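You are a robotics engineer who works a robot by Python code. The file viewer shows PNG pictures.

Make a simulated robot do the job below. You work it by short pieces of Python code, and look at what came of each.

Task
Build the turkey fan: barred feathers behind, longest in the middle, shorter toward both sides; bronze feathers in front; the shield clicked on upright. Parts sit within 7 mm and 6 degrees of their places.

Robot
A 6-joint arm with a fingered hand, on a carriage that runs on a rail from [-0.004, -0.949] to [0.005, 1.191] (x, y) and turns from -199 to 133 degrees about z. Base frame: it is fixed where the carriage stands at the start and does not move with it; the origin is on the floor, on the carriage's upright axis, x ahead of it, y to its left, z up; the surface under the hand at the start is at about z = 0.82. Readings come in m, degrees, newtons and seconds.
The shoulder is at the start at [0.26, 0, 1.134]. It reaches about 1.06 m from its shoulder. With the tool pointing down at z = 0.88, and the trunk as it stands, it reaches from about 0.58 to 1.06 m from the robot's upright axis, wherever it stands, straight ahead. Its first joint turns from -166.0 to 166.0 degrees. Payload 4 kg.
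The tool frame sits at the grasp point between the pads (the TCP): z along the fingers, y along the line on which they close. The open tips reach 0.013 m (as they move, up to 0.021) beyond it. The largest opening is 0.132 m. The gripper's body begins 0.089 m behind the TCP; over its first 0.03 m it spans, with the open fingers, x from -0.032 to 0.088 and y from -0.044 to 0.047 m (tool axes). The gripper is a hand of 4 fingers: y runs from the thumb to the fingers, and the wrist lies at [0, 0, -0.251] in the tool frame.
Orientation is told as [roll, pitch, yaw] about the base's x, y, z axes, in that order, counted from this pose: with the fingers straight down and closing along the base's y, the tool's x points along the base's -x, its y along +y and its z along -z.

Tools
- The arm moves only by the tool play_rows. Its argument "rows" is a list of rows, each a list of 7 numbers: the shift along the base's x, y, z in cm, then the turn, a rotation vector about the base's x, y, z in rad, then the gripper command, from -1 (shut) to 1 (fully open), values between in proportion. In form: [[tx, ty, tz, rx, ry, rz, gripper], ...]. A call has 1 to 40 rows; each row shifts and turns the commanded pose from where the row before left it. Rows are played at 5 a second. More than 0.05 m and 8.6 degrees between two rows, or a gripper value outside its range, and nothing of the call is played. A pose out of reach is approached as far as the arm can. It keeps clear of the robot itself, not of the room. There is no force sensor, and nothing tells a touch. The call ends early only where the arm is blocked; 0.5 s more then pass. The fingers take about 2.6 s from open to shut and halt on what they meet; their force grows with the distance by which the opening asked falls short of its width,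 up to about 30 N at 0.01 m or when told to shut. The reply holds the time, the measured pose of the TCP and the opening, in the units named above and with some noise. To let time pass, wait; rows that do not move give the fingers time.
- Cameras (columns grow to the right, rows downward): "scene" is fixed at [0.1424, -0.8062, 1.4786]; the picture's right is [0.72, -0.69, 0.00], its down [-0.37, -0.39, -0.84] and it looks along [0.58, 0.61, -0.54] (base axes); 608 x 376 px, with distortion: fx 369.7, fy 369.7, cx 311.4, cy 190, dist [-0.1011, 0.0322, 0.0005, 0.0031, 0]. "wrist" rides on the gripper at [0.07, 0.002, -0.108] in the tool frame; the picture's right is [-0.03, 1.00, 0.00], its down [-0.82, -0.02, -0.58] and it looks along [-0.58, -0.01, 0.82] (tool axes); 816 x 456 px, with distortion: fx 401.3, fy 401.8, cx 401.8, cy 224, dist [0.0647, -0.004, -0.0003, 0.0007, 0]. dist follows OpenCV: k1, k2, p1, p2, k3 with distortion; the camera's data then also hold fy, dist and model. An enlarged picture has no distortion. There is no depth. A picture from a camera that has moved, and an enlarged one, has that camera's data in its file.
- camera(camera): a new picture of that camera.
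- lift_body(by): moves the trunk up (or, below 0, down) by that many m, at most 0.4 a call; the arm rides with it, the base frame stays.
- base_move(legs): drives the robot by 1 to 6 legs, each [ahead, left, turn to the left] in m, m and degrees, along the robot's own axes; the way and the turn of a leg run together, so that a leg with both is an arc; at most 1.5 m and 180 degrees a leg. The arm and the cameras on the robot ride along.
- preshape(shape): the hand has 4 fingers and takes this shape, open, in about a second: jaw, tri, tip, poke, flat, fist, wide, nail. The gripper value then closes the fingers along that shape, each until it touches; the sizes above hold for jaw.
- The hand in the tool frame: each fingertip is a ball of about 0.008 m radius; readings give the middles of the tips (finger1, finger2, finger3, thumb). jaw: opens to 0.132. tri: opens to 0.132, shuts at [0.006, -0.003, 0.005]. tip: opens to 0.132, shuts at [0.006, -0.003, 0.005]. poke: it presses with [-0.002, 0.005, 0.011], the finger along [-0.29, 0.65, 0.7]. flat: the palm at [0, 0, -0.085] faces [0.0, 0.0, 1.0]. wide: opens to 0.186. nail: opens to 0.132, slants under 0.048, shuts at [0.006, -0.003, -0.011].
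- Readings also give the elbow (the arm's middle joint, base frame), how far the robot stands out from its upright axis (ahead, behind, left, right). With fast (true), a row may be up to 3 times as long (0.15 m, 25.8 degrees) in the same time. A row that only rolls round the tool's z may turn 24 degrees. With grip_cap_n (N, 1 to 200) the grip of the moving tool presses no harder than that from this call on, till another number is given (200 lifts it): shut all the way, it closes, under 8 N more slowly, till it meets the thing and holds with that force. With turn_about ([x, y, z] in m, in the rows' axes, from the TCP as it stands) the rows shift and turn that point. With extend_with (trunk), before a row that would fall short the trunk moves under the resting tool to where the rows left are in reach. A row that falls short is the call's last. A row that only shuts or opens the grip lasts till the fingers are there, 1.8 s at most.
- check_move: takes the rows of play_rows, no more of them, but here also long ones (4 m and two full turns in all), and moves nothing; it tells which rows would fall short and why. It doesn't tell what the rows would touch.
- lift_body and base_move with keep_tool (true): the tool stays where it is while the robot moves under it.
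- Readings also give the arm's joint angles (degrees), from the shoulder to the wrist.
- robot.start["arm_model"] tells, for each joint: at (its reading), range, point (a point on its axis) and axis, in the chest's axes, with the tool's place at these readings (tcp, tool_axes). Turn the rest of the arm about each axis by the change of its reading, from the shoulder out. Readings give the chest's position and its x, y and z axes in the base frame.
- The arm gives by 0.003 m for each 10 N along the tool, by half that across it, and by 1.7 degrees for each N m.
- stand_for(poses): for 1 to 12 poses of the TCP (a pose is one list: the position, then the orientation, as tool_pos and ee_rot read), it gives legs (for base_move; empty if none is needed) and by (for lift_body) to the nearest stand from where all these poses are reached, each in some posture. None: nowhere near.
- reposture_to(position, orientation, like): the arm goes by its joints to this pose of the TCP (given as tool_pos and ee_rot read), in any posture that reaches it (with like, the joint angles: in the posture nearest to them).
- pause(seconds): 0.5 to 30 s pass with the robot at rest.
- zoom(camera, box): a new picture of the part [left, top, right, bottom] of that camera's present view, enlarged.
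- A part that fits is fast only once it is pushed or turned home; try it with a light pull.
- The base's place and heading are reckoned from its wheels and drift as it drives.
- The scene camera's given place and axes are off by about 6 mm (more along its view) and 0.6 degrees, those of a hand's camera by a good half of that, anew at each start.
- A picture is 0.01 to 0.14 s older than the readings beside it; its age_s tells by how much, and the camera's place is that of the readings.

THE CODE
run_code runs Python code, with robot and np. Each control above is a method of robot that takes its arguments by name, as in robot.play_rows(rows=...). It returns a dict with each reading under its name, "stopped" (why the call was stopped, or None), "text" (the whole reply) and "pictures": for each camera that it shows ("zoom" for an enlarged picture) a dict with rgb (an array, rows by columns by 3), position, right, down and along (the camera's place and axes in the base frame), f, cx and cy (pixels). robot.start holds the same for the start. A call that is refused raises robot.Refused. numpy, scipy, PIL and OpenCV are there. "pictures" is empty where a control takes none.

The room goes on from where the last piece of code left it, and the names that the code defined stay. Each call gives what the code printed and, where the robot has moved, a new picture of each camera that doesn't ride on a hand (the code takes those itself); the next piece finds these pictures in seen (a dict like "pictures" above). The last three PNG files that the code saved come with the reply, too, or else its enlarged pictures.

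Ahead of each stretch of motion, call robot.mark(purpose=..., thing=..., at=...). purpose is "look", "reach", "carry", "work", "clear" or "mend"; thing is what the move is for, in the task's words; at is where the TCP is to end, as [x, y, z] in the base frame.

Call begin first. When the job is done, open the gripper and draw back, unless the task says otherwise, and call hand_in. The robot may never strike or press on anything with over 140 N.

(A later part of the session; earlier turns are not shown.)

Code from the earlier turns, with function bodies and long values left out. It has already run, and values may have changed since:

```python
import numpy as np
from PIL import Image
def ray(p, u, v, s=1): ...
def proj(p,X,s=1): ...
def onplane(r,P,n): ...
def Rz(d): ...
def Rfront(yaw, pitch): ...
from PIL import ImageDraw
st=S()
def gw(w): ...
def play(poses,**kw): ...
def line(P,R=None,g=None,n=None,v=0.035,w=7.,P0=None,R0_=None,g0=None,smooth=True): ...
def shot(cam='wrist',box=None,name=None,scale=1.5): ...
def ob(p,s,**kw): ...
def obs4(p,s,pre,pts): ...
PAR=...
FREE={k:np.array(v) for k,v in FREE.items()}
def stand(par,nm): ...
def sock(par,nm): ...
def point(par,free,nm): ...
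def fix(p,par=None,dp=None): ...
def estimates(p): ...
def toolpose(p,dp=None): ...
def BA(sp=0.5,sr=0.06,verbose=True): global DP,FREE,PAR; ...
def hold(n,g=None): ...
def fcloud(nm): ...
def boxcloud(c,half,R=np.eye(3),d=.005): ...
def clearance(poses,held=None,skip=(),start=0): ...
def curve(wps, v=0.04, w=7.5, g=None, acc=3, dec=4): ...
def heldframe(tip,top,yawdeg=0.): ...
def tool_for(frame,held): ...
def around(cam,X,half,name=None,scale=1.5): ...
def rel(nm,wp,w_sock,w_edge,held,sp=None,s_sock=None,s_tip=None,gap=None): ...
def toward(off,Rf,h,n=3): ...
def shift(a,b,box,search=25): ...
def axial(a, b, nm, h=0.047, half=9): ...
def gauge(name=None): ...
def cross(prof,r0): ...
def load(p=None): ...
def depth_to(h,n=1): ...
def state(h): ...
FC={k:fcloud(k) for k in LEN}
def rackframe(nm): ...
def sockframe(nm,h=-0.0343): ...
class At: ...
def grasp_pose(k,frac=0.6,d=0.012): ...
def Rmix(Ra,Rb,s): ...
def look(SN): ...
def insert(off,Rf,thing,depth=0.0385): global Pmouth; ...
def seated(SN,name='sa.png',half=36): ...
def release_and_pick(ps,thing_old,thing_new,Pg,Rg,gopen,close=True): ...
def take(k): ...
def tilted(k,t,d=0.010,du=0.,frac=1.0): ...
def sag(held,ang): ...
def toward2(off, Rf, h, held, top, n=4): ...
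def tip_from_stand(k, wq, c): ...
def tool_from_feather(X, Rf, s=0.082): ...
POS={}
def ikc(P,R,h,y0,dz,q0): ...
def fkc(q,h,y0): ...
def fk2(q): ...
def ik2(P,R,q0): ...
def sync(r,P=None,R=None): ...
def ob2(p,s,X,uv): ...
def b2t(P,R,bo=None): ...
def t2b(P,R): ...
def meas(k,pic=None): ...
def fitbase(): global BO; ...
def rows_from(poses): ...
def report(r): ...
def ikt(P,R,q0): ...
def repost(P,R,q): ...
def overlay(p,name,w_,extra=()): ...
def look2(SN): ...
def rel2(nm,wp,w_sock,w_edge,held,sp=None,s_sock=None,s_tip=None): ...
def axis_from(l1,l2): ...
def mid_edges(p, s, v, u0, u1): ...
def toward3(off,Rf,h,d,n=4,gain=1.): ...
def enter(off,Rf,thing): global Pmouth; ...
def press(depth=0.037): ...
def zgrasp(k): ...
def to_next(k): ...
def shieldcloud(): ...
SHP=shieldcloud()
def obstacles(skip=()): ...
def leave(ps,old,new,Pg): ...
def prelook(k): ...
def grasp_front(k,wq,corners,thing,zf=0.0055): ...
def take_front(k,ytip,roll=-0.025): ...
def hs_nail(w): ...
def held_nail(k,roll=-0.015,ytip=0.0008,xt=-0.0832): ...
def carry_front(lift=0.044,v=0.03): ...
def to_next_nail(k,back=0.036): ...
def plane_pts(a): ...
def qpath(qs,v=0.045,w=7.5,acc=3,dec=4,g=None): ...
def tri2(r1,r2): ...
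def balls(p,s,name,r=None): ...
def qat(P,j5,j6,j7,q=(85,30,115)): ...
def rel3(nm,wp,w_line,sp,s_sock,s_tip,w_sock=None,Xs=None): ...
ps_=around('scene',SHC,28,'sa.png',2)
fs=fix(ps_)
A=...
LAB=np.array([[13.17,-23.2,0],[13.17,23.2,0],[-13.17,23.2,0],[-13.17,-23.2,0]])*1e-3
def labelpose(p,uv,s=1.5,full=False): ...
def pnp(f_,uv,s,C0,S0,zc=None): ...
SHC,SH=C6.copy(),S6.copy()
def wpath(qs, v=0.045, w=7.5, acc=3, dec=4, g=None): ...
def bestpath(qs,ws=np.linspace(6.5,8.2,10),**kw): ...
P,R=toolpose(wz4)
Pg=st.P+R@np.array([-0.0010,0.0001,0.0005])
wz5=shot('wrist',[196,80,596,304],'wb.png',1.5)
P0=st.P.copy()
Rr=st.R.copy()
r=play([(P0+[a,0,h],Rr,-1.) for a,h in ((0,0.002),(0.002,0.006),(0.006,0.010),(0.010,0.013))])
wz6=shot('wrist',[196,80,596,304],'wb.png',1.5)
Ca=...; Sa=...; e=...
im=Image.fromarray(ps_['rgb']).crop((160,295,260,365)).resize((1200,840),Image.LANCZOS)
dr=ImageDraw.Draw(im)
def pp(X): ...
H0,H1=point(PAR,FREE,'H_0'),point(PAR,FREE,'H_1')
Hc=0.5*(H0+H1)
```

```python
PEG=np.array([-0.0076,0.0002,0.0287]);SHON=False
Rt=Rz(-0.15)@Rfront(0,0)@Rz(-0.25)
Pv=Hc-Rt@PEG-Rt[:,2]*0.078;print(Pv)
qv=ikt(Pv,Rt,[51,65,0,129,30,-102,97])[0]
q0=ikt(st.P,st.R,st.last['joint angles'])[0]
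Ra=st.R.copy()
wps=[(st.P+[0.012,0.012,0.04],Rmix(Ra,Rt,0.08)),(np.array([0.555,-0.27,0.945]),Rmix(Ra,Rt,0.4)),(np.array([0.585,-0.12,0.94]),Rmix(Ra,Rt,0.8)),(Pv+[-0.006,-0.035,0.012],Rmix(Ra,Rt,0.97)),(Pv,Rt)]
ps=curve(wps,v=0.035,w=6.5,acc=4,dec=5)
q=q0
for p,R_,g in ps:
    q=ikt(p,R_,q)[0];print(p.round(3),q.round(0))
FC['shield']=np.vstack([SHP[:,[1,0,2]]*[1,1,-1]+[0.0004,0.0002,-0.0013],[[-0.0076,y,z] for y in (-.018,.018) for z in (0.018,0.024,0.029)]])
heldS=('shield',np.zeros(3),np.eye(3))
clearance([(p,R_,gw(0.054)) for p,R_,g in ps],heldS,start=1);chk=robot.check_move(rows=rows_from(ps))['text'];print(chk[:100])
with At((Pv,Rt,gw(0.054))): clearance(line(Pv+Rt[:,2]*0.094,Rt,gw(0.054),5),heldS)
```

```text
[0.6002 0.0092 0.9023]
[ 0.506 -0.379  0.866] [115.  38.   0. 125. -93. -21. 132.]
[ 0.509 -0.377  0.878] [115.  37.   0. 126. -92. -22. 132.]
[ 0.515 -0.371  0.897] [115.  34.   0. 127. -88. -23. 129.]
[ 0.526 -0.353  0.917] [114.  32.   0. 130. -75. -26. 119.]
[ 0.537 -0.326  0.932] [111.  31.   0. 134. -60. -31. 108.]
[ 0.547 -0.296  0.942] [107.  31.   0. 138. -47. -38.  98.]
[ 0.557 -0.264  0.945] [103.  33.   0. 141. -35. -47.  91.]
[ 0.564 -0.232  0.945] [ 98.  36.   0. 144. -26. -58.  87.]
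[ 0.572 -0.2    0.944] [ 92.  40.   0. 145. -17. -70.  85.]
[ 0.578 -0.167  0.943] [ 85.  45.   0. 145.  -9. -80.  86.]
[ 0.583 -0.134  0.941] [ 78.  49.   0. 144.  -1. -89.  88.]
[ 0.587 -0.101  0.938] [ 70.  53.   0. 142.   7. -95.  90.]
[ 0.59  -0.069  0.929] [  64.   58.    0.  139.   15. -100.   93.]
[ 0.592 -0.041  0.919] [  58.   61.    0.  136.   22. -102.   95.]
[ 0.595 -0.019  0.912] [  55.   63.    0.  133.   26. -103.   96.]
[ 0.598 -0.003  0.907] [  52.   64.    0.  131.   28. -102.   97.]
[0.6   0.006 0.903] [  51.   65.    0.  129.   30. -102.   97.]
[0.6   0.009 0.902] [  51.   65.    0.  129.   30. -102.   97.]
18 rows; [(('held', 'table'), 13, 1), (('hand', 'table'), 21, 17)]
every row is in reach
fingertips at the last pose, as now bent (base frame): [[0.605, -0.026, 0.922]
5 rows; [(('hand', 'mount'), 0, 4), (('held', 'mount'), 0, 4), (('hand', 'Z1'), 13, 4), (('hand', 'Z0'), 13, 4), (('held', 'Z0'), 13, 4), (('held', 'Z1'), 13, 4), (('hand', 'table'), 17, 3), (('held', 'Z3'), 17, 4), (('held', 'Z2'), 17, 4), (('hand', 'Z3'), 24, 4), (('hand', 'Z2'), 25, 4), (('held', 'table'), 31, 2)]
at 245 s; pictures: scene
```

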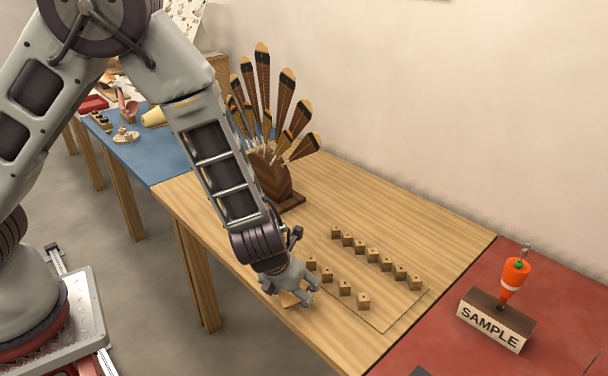

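```python
wps=[(st.P+[0.016,0.012,0.04],Rmix(Ra,Rt,0.08)),(np.array([0.572,-0.27,0.945]),Rmix(Ra,Rt,0.4)),(np.array([0.598,-0.12,0.94]),Rmix(Ra,Rt,0.8)),(Pv+[-0.001,-0.035,0.012],Rmix(Ra,Rt,0.97)),(Pv,Rt)]
ps=curve(wps,v=0.032,w=6,acc=4,dec=5)
q=q0;Q=[]
for p,R_,g in ps: q=ikt(p,R_,q)[0];Q.append(q)
print(np.max(Q,0))
clearance([(p,R_,gw(0.054)) for p,R_,g in ps],heldS,start=2);chk=robot.check_move(rows=rows_from(ps))['text'];print(chk[:30])
if chk.startswith('every row'):
    robot.mark(purpose='carry',thing='shield',at=(Pv+Rt[:,2]*0.094).tolist())
    r=play(ps);print(r['fingertips'],r['width'])
    wz7=shot('wrist',[196,80,596,304],'wb.png',1.5)
    print(shift(wz5,wz7,[280,180,520,340]))
    wh2=around('wrist',Hc,75,'wa.png')
    print(proj(fix(wh2),[H0,H1],1.5))
    sh=around('scene',st.P+[0.04,0,0],55,'sa.png',2)
```

```text
[115.4  64.9   0.  142.9  30.3 -21.1 132. ]
19 rows; [(('hand', 'table'), 21, 18), (('held', 'table'), 25, 2)]
every row is in reach
fingerti
t 249.5 stopped None cmd [0.6002 0.0092 0.9023] err mm [ 0.  -0.2 -0.1] deg [-0.06  0.07 -0.02] w 0.0532 q [50.6, 64.8, 0.0, 129.0, 30.3, -101.9, 96.6]
[[0.0178, 0.034, 0.0055], [-0.0176, 0.0346, 0.0056], [-0.0189, -0.0338, 0.0049], [0.0181, -0.0336, 0.0054]] 0.0532
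(array([-1.7554, -1.9014], dtype=float32), 0.9450219869613647)
[[883.9707 337.1817]
 [347.7807 341.4682]]
at 250 s; pictures: scene, wb.png, wa.png, sa.png
```

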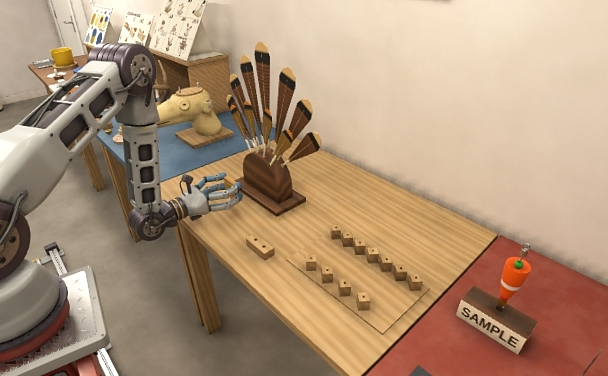

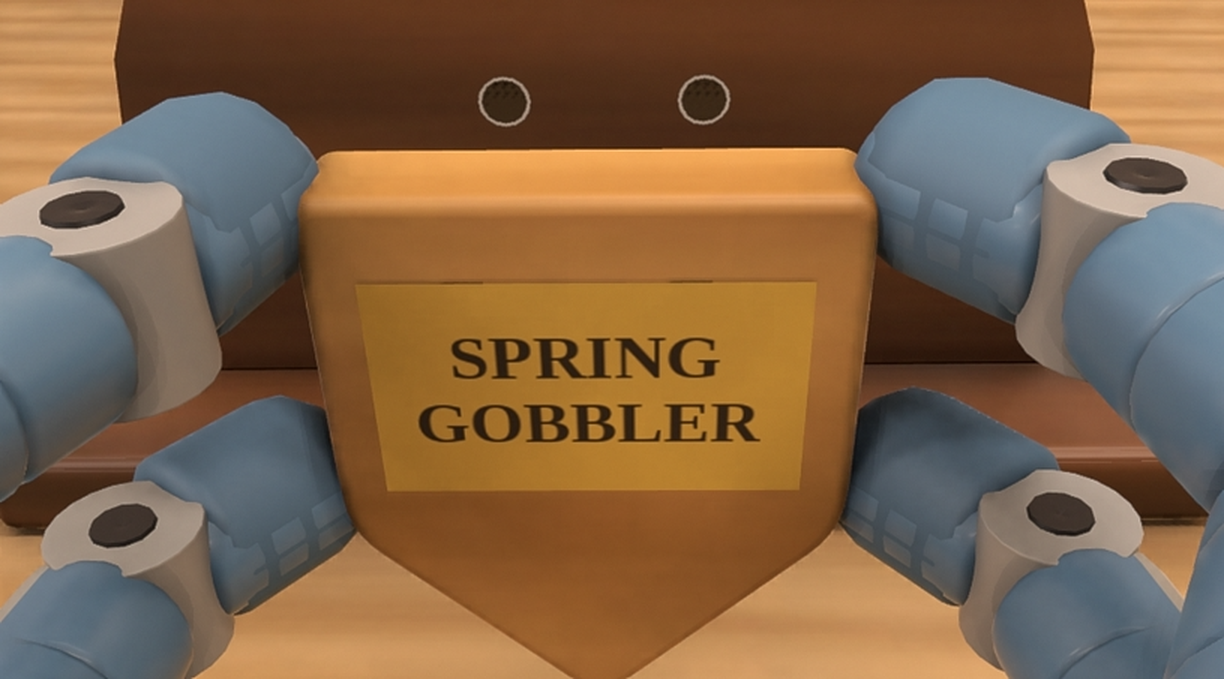

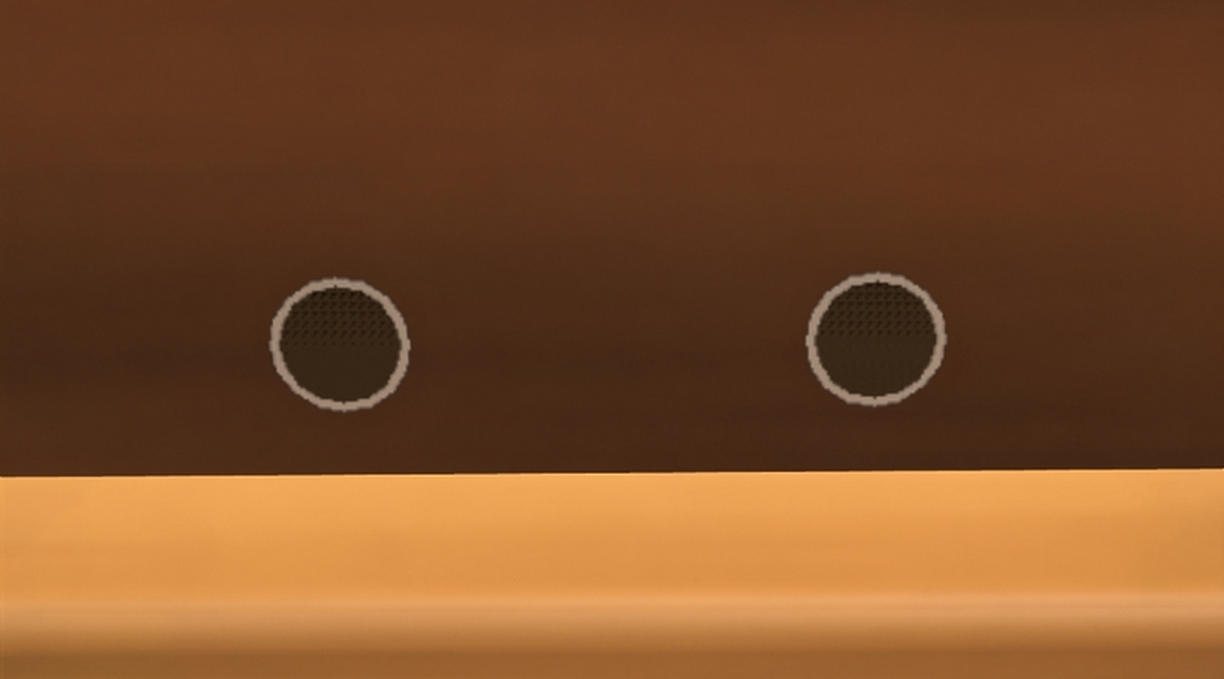

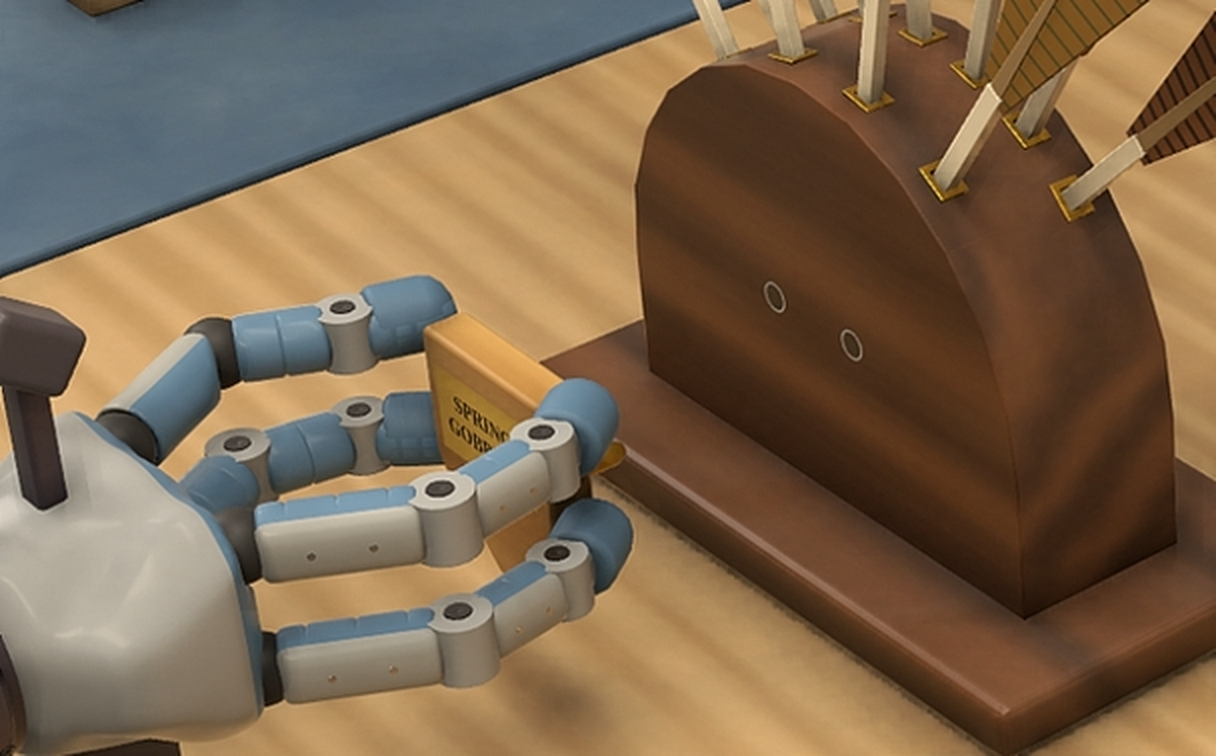

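```python
x7=labelpose(wz7,[(356,284),(817,281),(799,489),(387,491)],full=True)
fw=fix(wh2);P,R=toolpose(wh2)
Hs=[onplane(ray(fw,*uv,1.5),Hc,Rt[:,2]) for uv in ((876,339),(340.5,344.5))];print(Hs,[(R.T@(h-P)*1e3).round(2) for h in Hs])
Hm=np.mean(Hs,0)
PEG=np.array([x7[0]*1e-3-0.008,x7[1]*1e-3,x7[2]*1e-3+0.0295]);print(PEG)
Pn=Hm-st.R@PEG-Rt[:,2]*0.004;Pn[2]-=0.0003;print(Pn)
r=play(line(Pn,st.R.copy(),-1.,7))
sh=around('scene',H0,22,'sa.png',2)
wz8=shot('wrist',[196,80,596,304],'wb.png',1.5)
```

```text
label in tool [ 0.45 -0.12 -0.81 -0.09 -0.59  0.32] rms 0.3
[array([ 0.7069, -0.0089,  0.8945]), array([0.7069, 0.0274, 0.8945])] [array([ -7.6 ,  17.56, 106.7 ]), array([ -7.49, -18.7 , 106.68])]
[-0.0075 -0.0001  0.0287]
[0.6742 0.0092 0.9017]
t 251.3 stopped None cmd [0.6742 0.0092 0.9017] err mm [-0.2 -0.3  0.4] deg [-0.04  0.06 -0.13] w 0.0532 q [55.6, 64.4, 0.0, 119.2, 24.7, -93.2, 91.2]
at 251 s; pictures: scene, sa.png, wb.png
```

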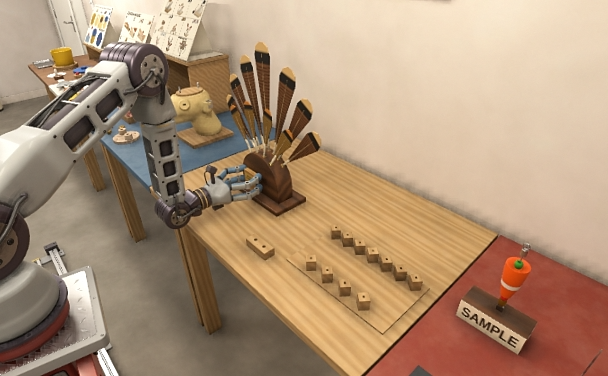

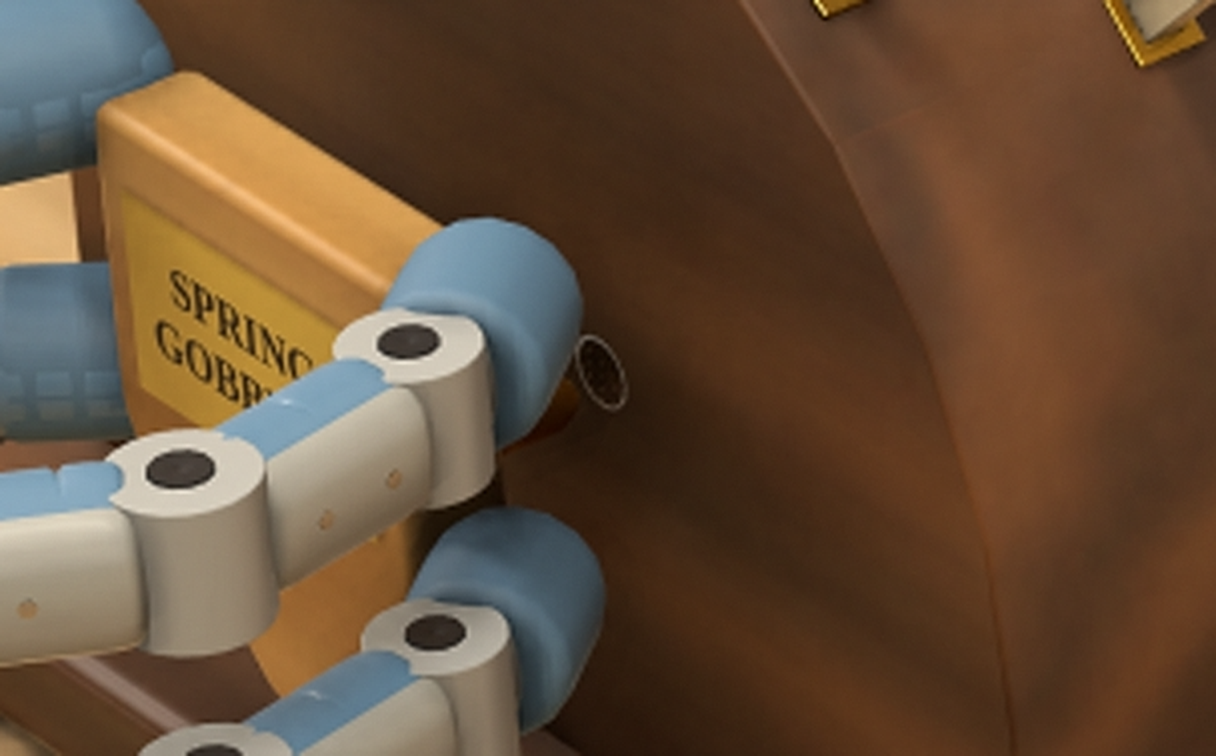

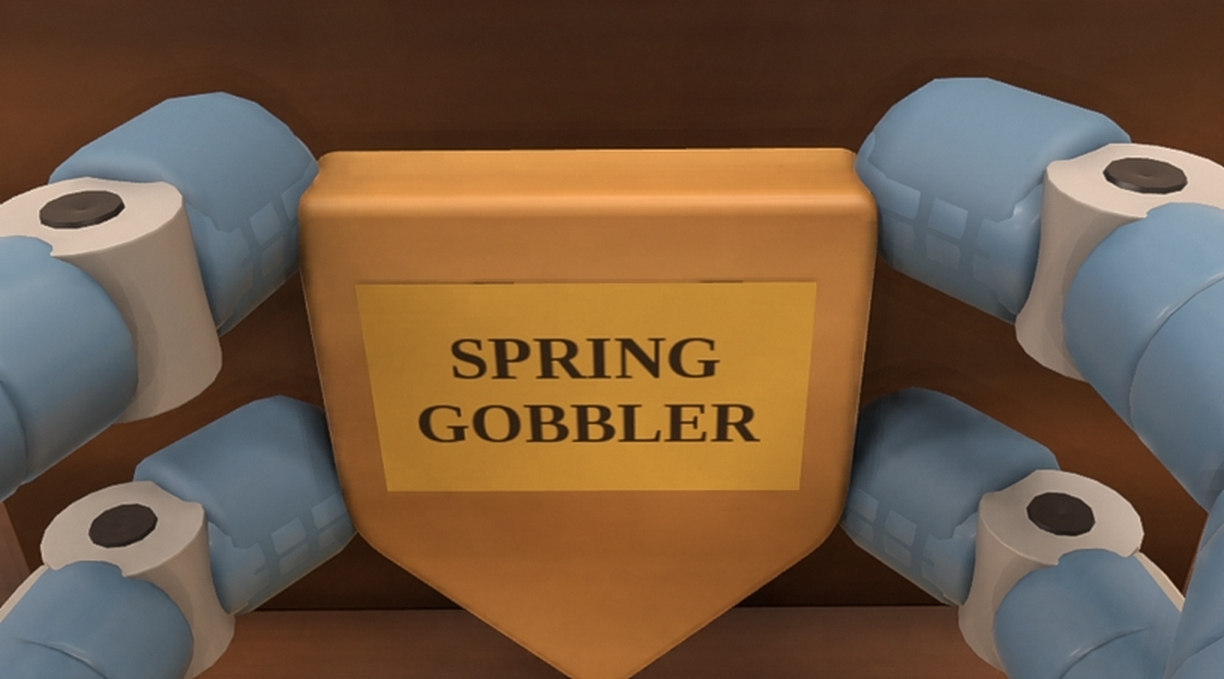

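```python
fs3=fix(sh);c0=proj(fs3,Hs[0],2)[0];dlt=(np.array([601.5,372.5])-c0)/2;print(c0)
a=np.clip((sh['rgb'].astype(float)/255)**0.55*255*1.15,0,255).astype('uint8')
im=Image.fromarray(a).crop((230,150,330,240)).resize((1000,900),Image.LANCZOS);dr=ImageDraw.Draw(im)
def pp(X): c=proj(fs3,Hs[0]+np.array(X)*1e-3,1)[0]+dlt;return (c+0.25-[230,150])*10
for n_,r_ in ((0,4.3),(-7,3.5),(-12,3.5)):
    dr.line([tuple(pp([n_,r_*np.cos(t),r_*np.sin(t)])) for t in np.linspace(0,2*np.pi,30)],fill=(0,255,0))
im.save('sa.png');print([pp(np.eye(3)[i])-pp([0,0,0]) for i in range(3)])
```

```text
[597.3695 374.8426]
[array([ 35.5356, -15.5669]), array([-26.9969, -16.694 ]), array([ -2.9048, -38.0672])]
at 251 s; pictures: sa.png
```

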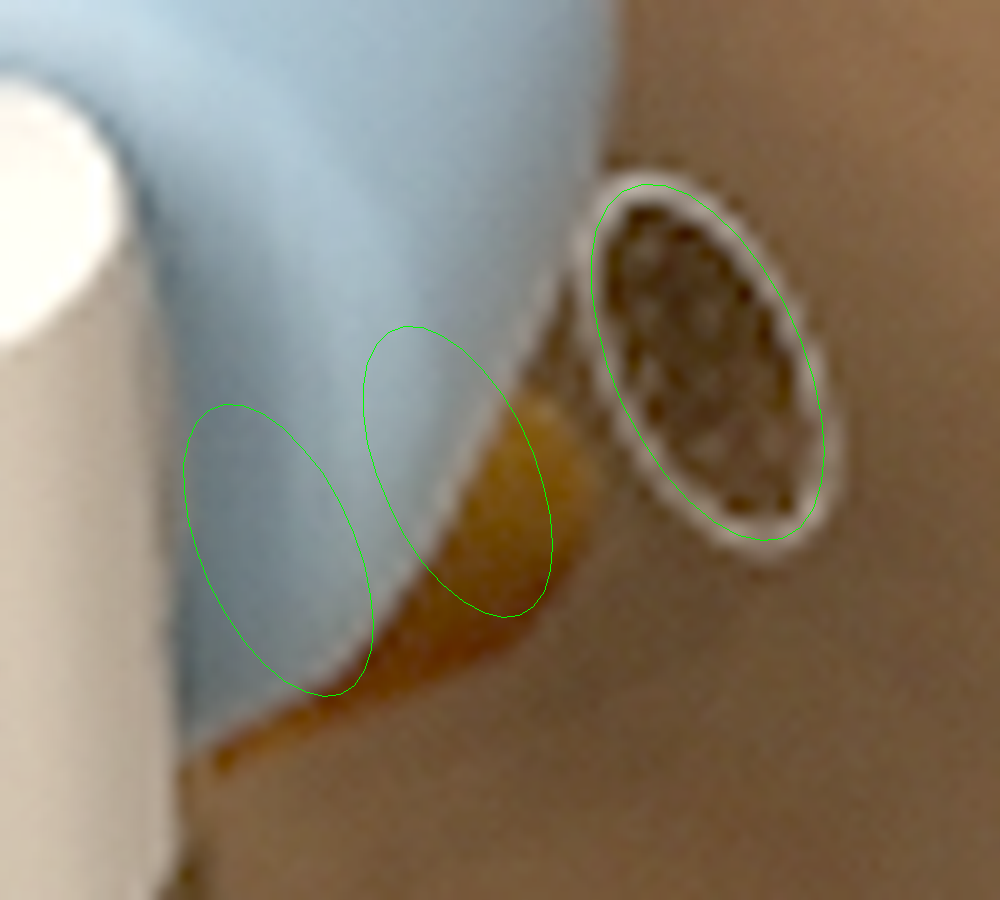

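```python
P0=st.P+[0,0,0.0003];Rr=st.R.copy();zx=Rt[:,2]
robot.mark(purpose='work',thing='shield',at=(P0+zx*0.02).tolist())
r=play([(P0+zx*d,Rr,-1.) for d in (0.002,0.005,0.008,0.011)]);print(r['fingertips'])
sh=around('scene',H0,22,'sa.png',2)
wz9=shot('wrist',[196,80,596,304],'wb.png',1.5);print(shift(wz8,wz9,[280,180,520,340]))
```

```text
t 252.4 stopped None cmd [0.6852 0.0092 0.902 ] err mm [0.6 0.5 1.5] deg [-0.02  0.03 -0.17] w 0.053 q [56.1, 64.3, 0.0, 117.6, 24.2, -91.7, 90.5]
[[0.0183, 0.0353, 0.0047], [-0.0175, 0.0351, 0.0037], [-0.0189, -0.0338, 0.0049], [0.0181, -0.0336, 0.0054]]
(array([1.2732, 0.0647], dtype=float32), 0.9924618601799011)
at 252 s; pictures: scene, sa.png, wb.png
```

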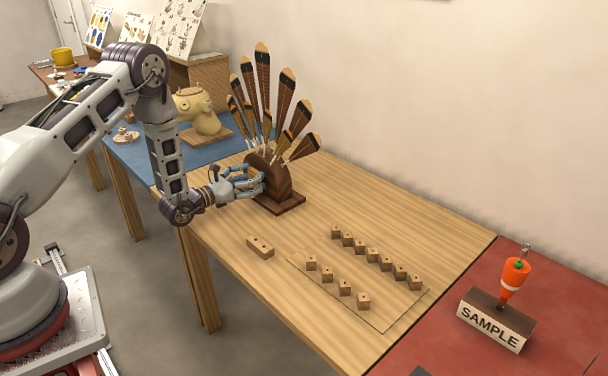

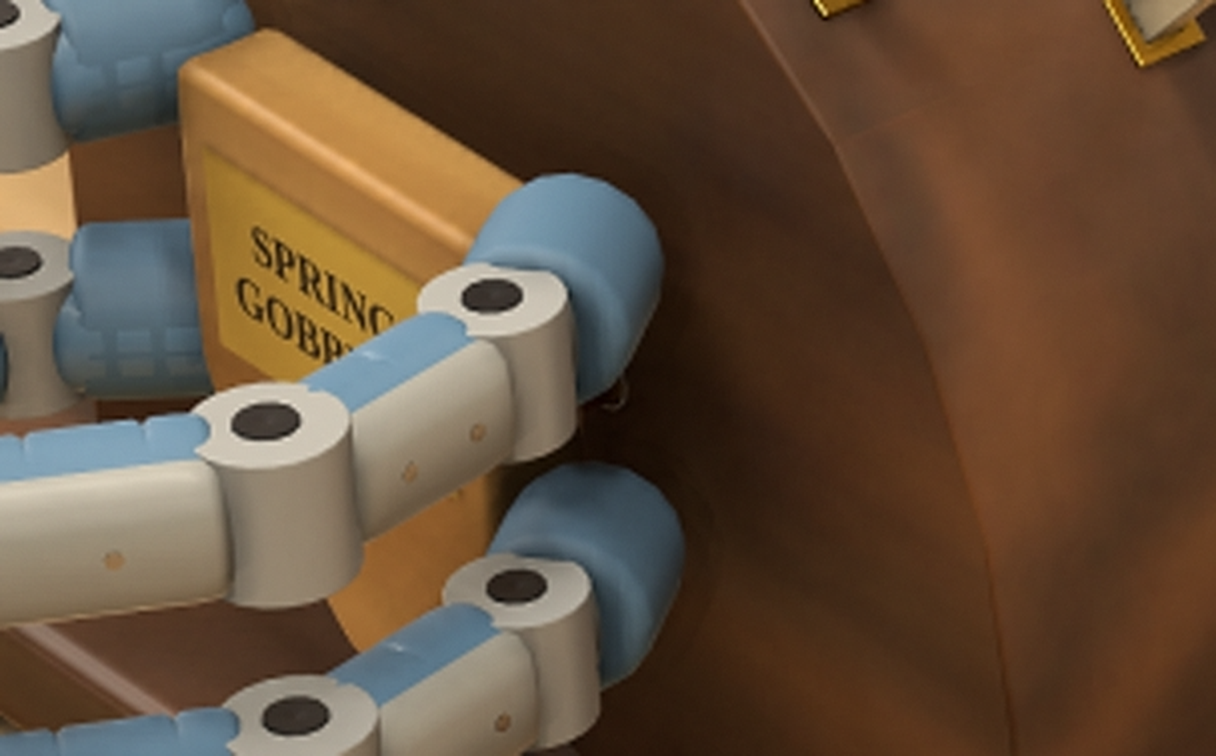

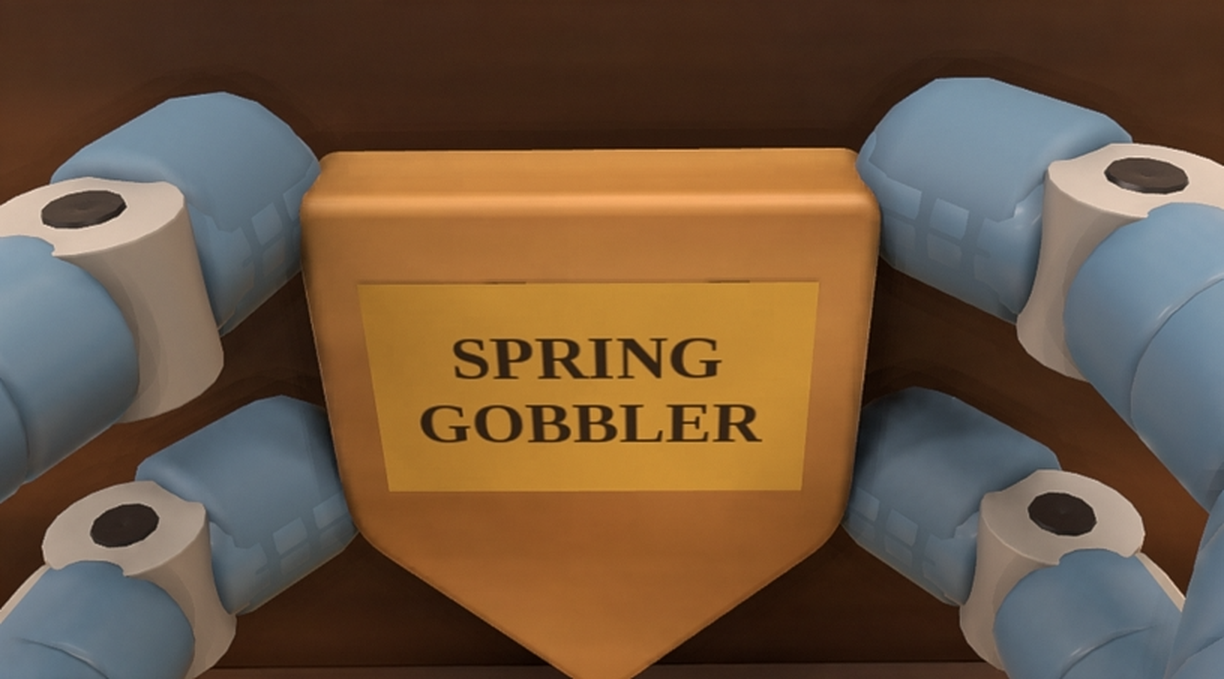

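```python
r=play([(P0+zx*d,Rr,-1.) for d in (0.014,0.017,0.0195,0.0215,0.0225)]);print(r['fingertips'])
sh=around('scene',H0,22,'sa.png',2)
wz10=shot('wrist',[196,80,596,304],'wb.png',1.5);print(shift(wz9,wz10,[280,180,520,340]))
```

```text
t 253.7 stopped None cmd [0.6967 0.0092 0.902 ] err mm [-3.8  0.3  0.5] deg [-0.1   0.2  -0.26] w 0.0526 q [56.5, 64.4, 0.0, 116.5, 23.9, -90.6, 90.0]
[[0.0183, 0.0353, 0.0047], [-0.0175, 0.0351, 0.0037], [-0.0189, -0.0338, 0.0049], [0.0181, -0.0336, 0.0054]]
(array([1.7228, 0.0054], dtype=float32), 0.9924395084381104)
at 254 s; pictures: scene, sa.png, wb.png
```

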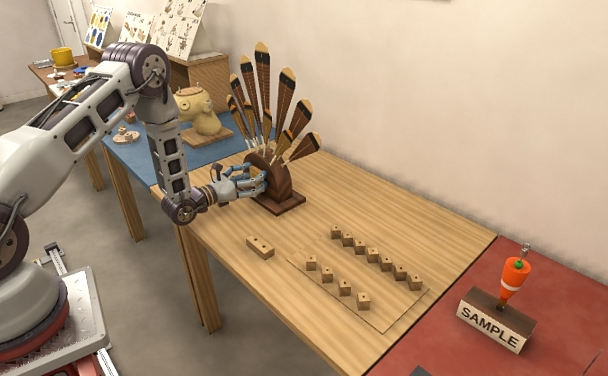

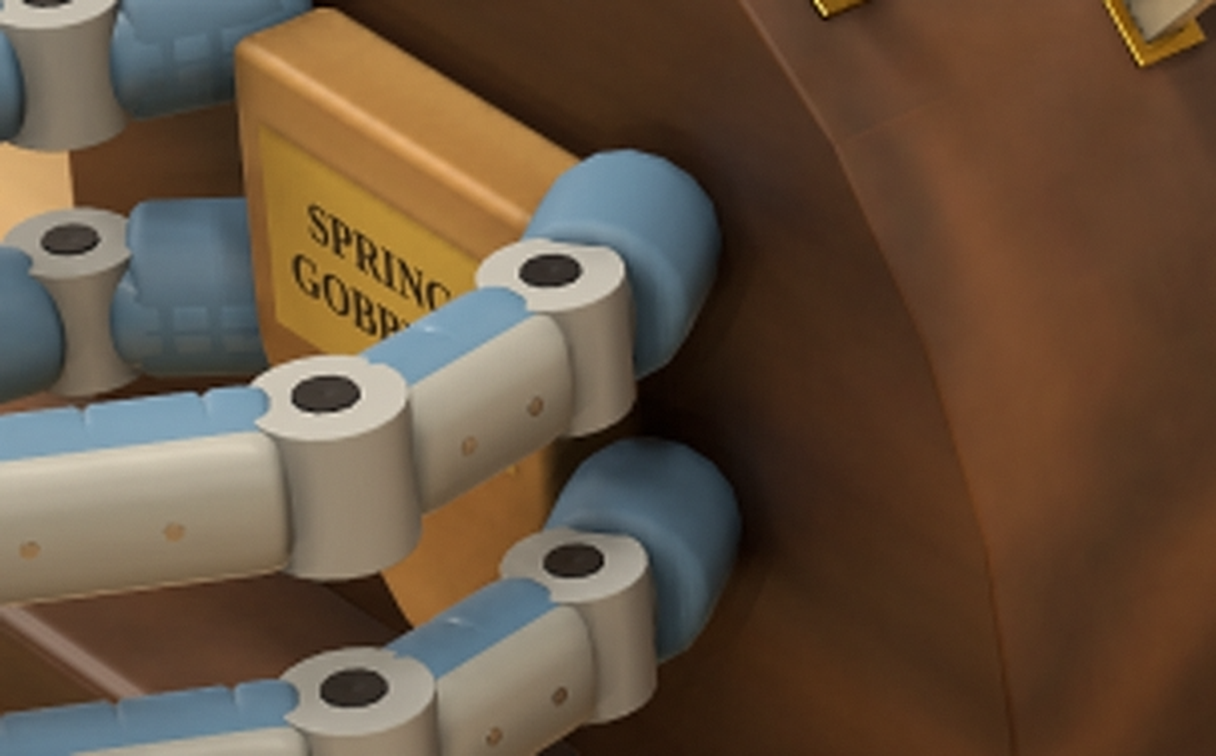

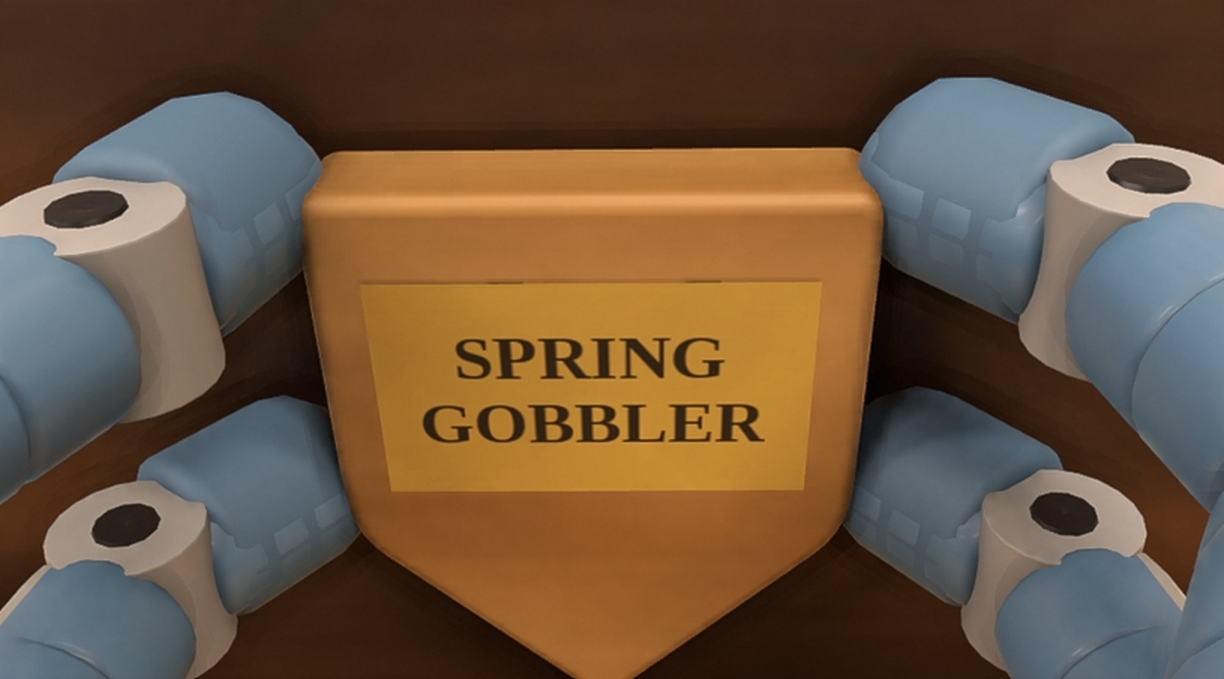

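```python
sh_in=sh;Pc=st.P-zx*0.0038
robot.mark(purpose='work',thing='shield',at=(Pc-zx*0.002).tolist())
r=play([(Pc+zx*d,Rr,-1.) for d in (0.001,-0.001,-0.002)]);print(r['fingertips'])
sh=around('scene',H0,22,'sa.png',2)
print('shield in scene',shift(sh_in,sh,[120,90,205,150]),'px per mm along x',(proj(fs3,Hs[0]+zx*1e-3,1)-proj(fs3,Hs[0],1)))
wz11=shot('wrist',[196,80,596,304],'wb.png',1.5);print(shift(wz10,wz11,[280,180,520,340]))
```

```text
t 254.8 stopped None cmd [0.6909 0.0092 0.902 ] err mm [ 1.1 -0.3  0.6] deg [-0.02  0.   -0.03] w 0.0526 q [56.6, 64.5, 0.0, 116.7, 23.6, -91.1, 90.2]
[[0.0183, 0.0353, 0.0047], [-0.0175, 0.0351, 0.0037], [-0.0189, -0.0338, 0.0049], [0.0181, -0.0336, 0.0054]]
shield in scene (array([-2.3377,  2.2862], dtype=float32), 0.9639501571655273) px per mm along x [[ 3.5606 -1.5523]]
(array([-1.3765, -0.5554], dtype=float32), 0.9670689702033997)
at 255 s; pictures: scene, sa.png, wb.png
```

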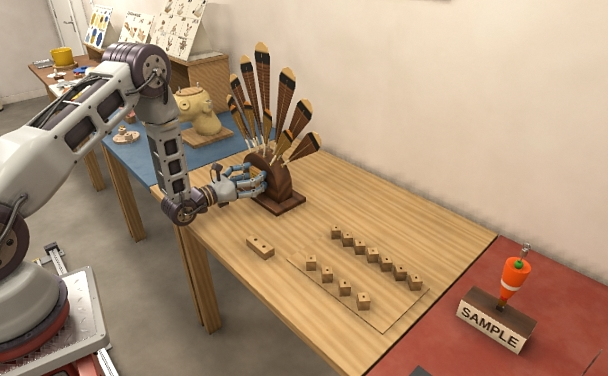

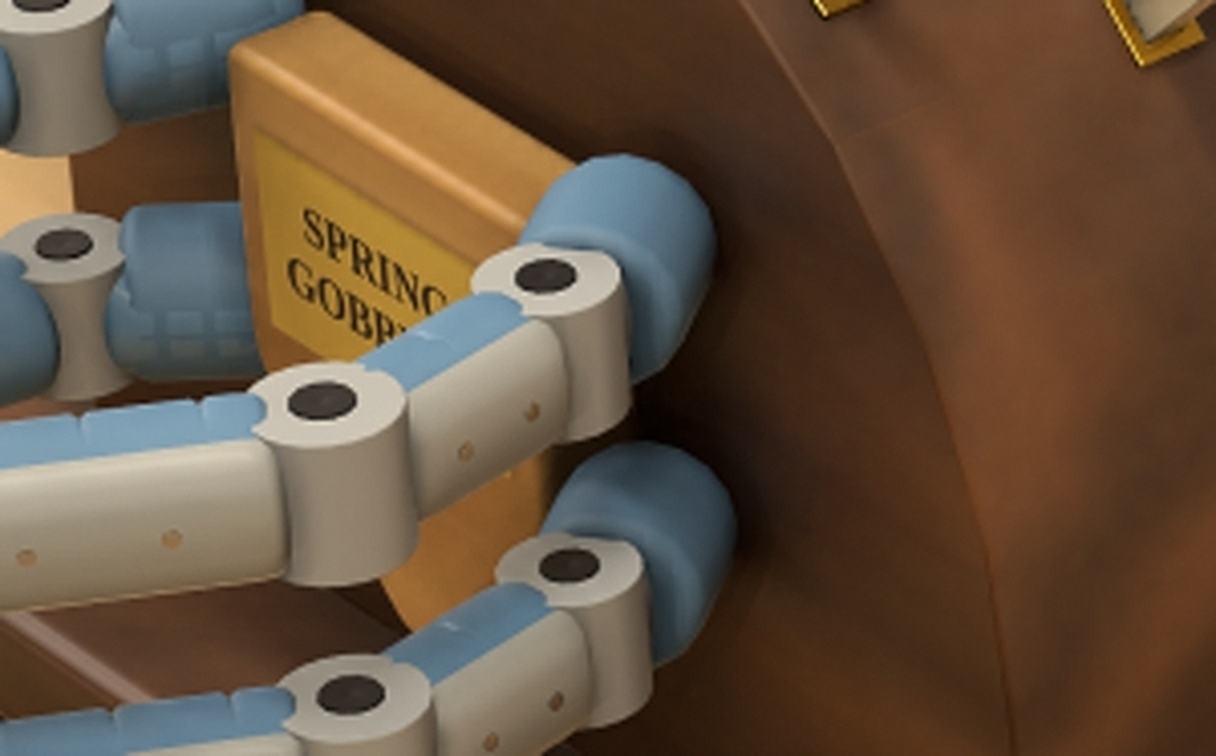

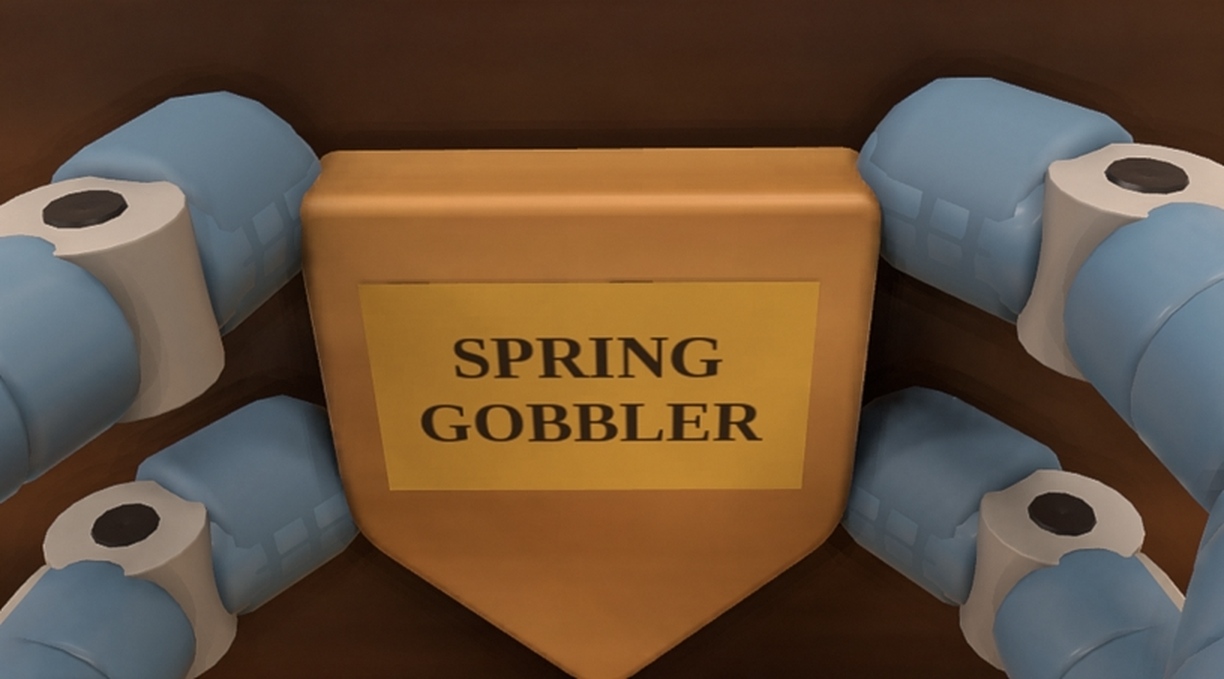

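```python
sh_a=sh
r=play([(Pc+zx*d,Rr,-1.) for d in (-0.003,-0.004)]);print(r['fingertips'])
sh=around('scene',H0,22,'sa.png',2)
print('shield in scene',shift(sh_a,sh,[120,90,205,150]),shift(sh_in,sh,[120,90,205,150]))
wz12=shot('wrist',[196,80,596,304],'wb.png',1.5);print(shift(wz11,wz12,[280,180,520,340]))
```

```text
t 255.5 stopped None cmd [0.6889 0.0092 0.902 ] err mm [ 1.  -0.6  1.3] deg [-0.02 -0.01 -0.13] w 0.0526 q [56.5, 64.4, 0.0, 117.0, 23.8, -91.3, 90.3]
[[0.0183, 0.0353, 0.0047], [-0.0175, 0.0351, 0.0037], [-0.0189, -0.0338, 0.0049], [0.0181, -0.0336, 0.0054]]
shield in scene (array([-6.1983,  3.0182], dtype=float32), 0.9730225801467896) (array([-8.5976,  4.5226], dtype=float32), 0.9362210631370544)
(array([-0.006 , -0.1906], dtype=float32), 0.9920483827590942)
at 256 s; pictures: scene, sa.png, wb.png
```

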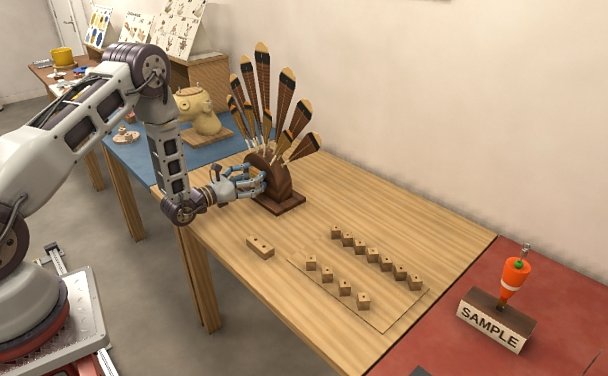

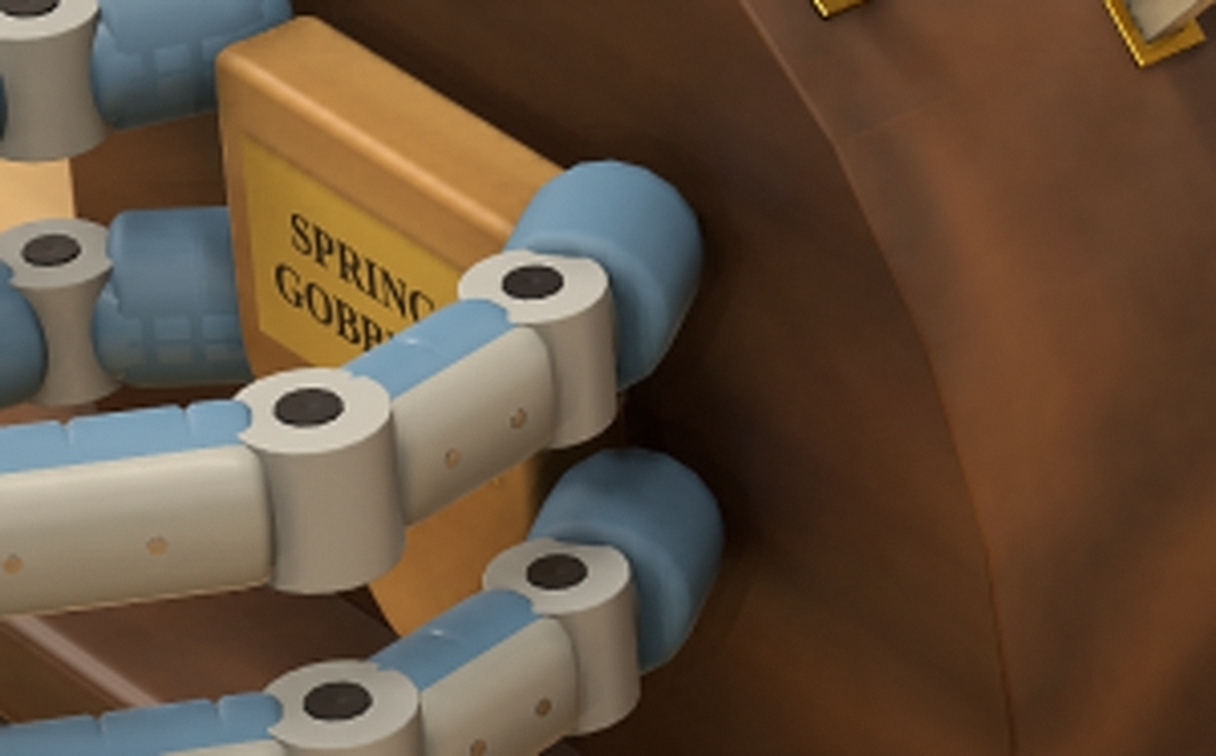

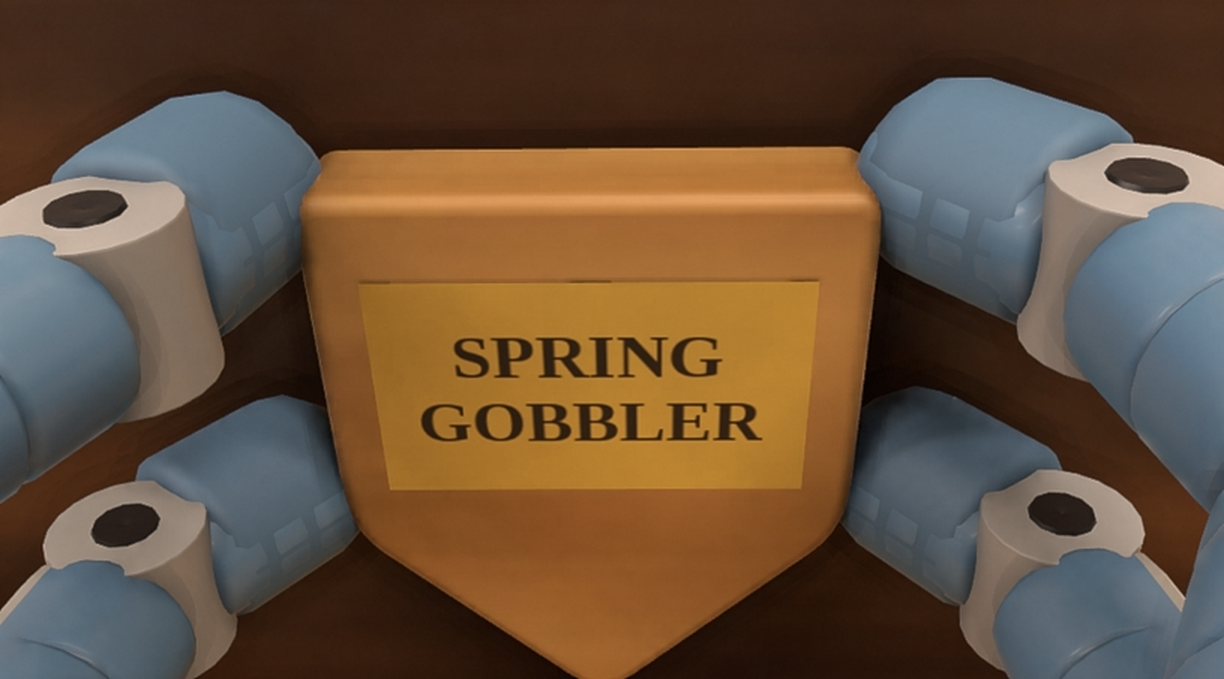

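```python
robot.mark(purpose='work',thing='shield',at=Pc.tolist())
r=play([(Pc+zx*d,Rr,-1.) for d in (-0.008,-0.014,-0.018,-0.0185,-0.016,-0.012,-0.008,-0.005)]);print(r['fingertips'])
sh=around('scene',H0,22,'sa.png',2)
print('shield in scene',shift(sh_in,sh,[120,90,205,150]))
wz13=shot('wrist',[196,80,596,304],'wb.png',1.5);print(shift(wz12,wz13,[280,180,520,340]))
```

```text
t 257.4 stopped None cmd [0.6879 0.0092 0.902 ] err mm [0.7 0.4 0.9] deg [-0.03 -0.13 -0.15] w 0.0526 q [56.3, 64.5, 0.0, 117.1, 24.0, -91.6, 90.4]
[[0.0183, 0.0353, 0.0047], [-0.0175, 0.0351, 0.0037], [-0.0189, -0.0338, 0.0049], [0.0181, -0.0336, 0.0054]]
shield in scene (array([-18.2412,   9.0947], dtype=float32), 0.9683120846748352)
(array([0.5124, 0.1156], dtype=float32), 0.9832555055618286)
at 257 s; pictures: scene, sa.png, wb.png
```

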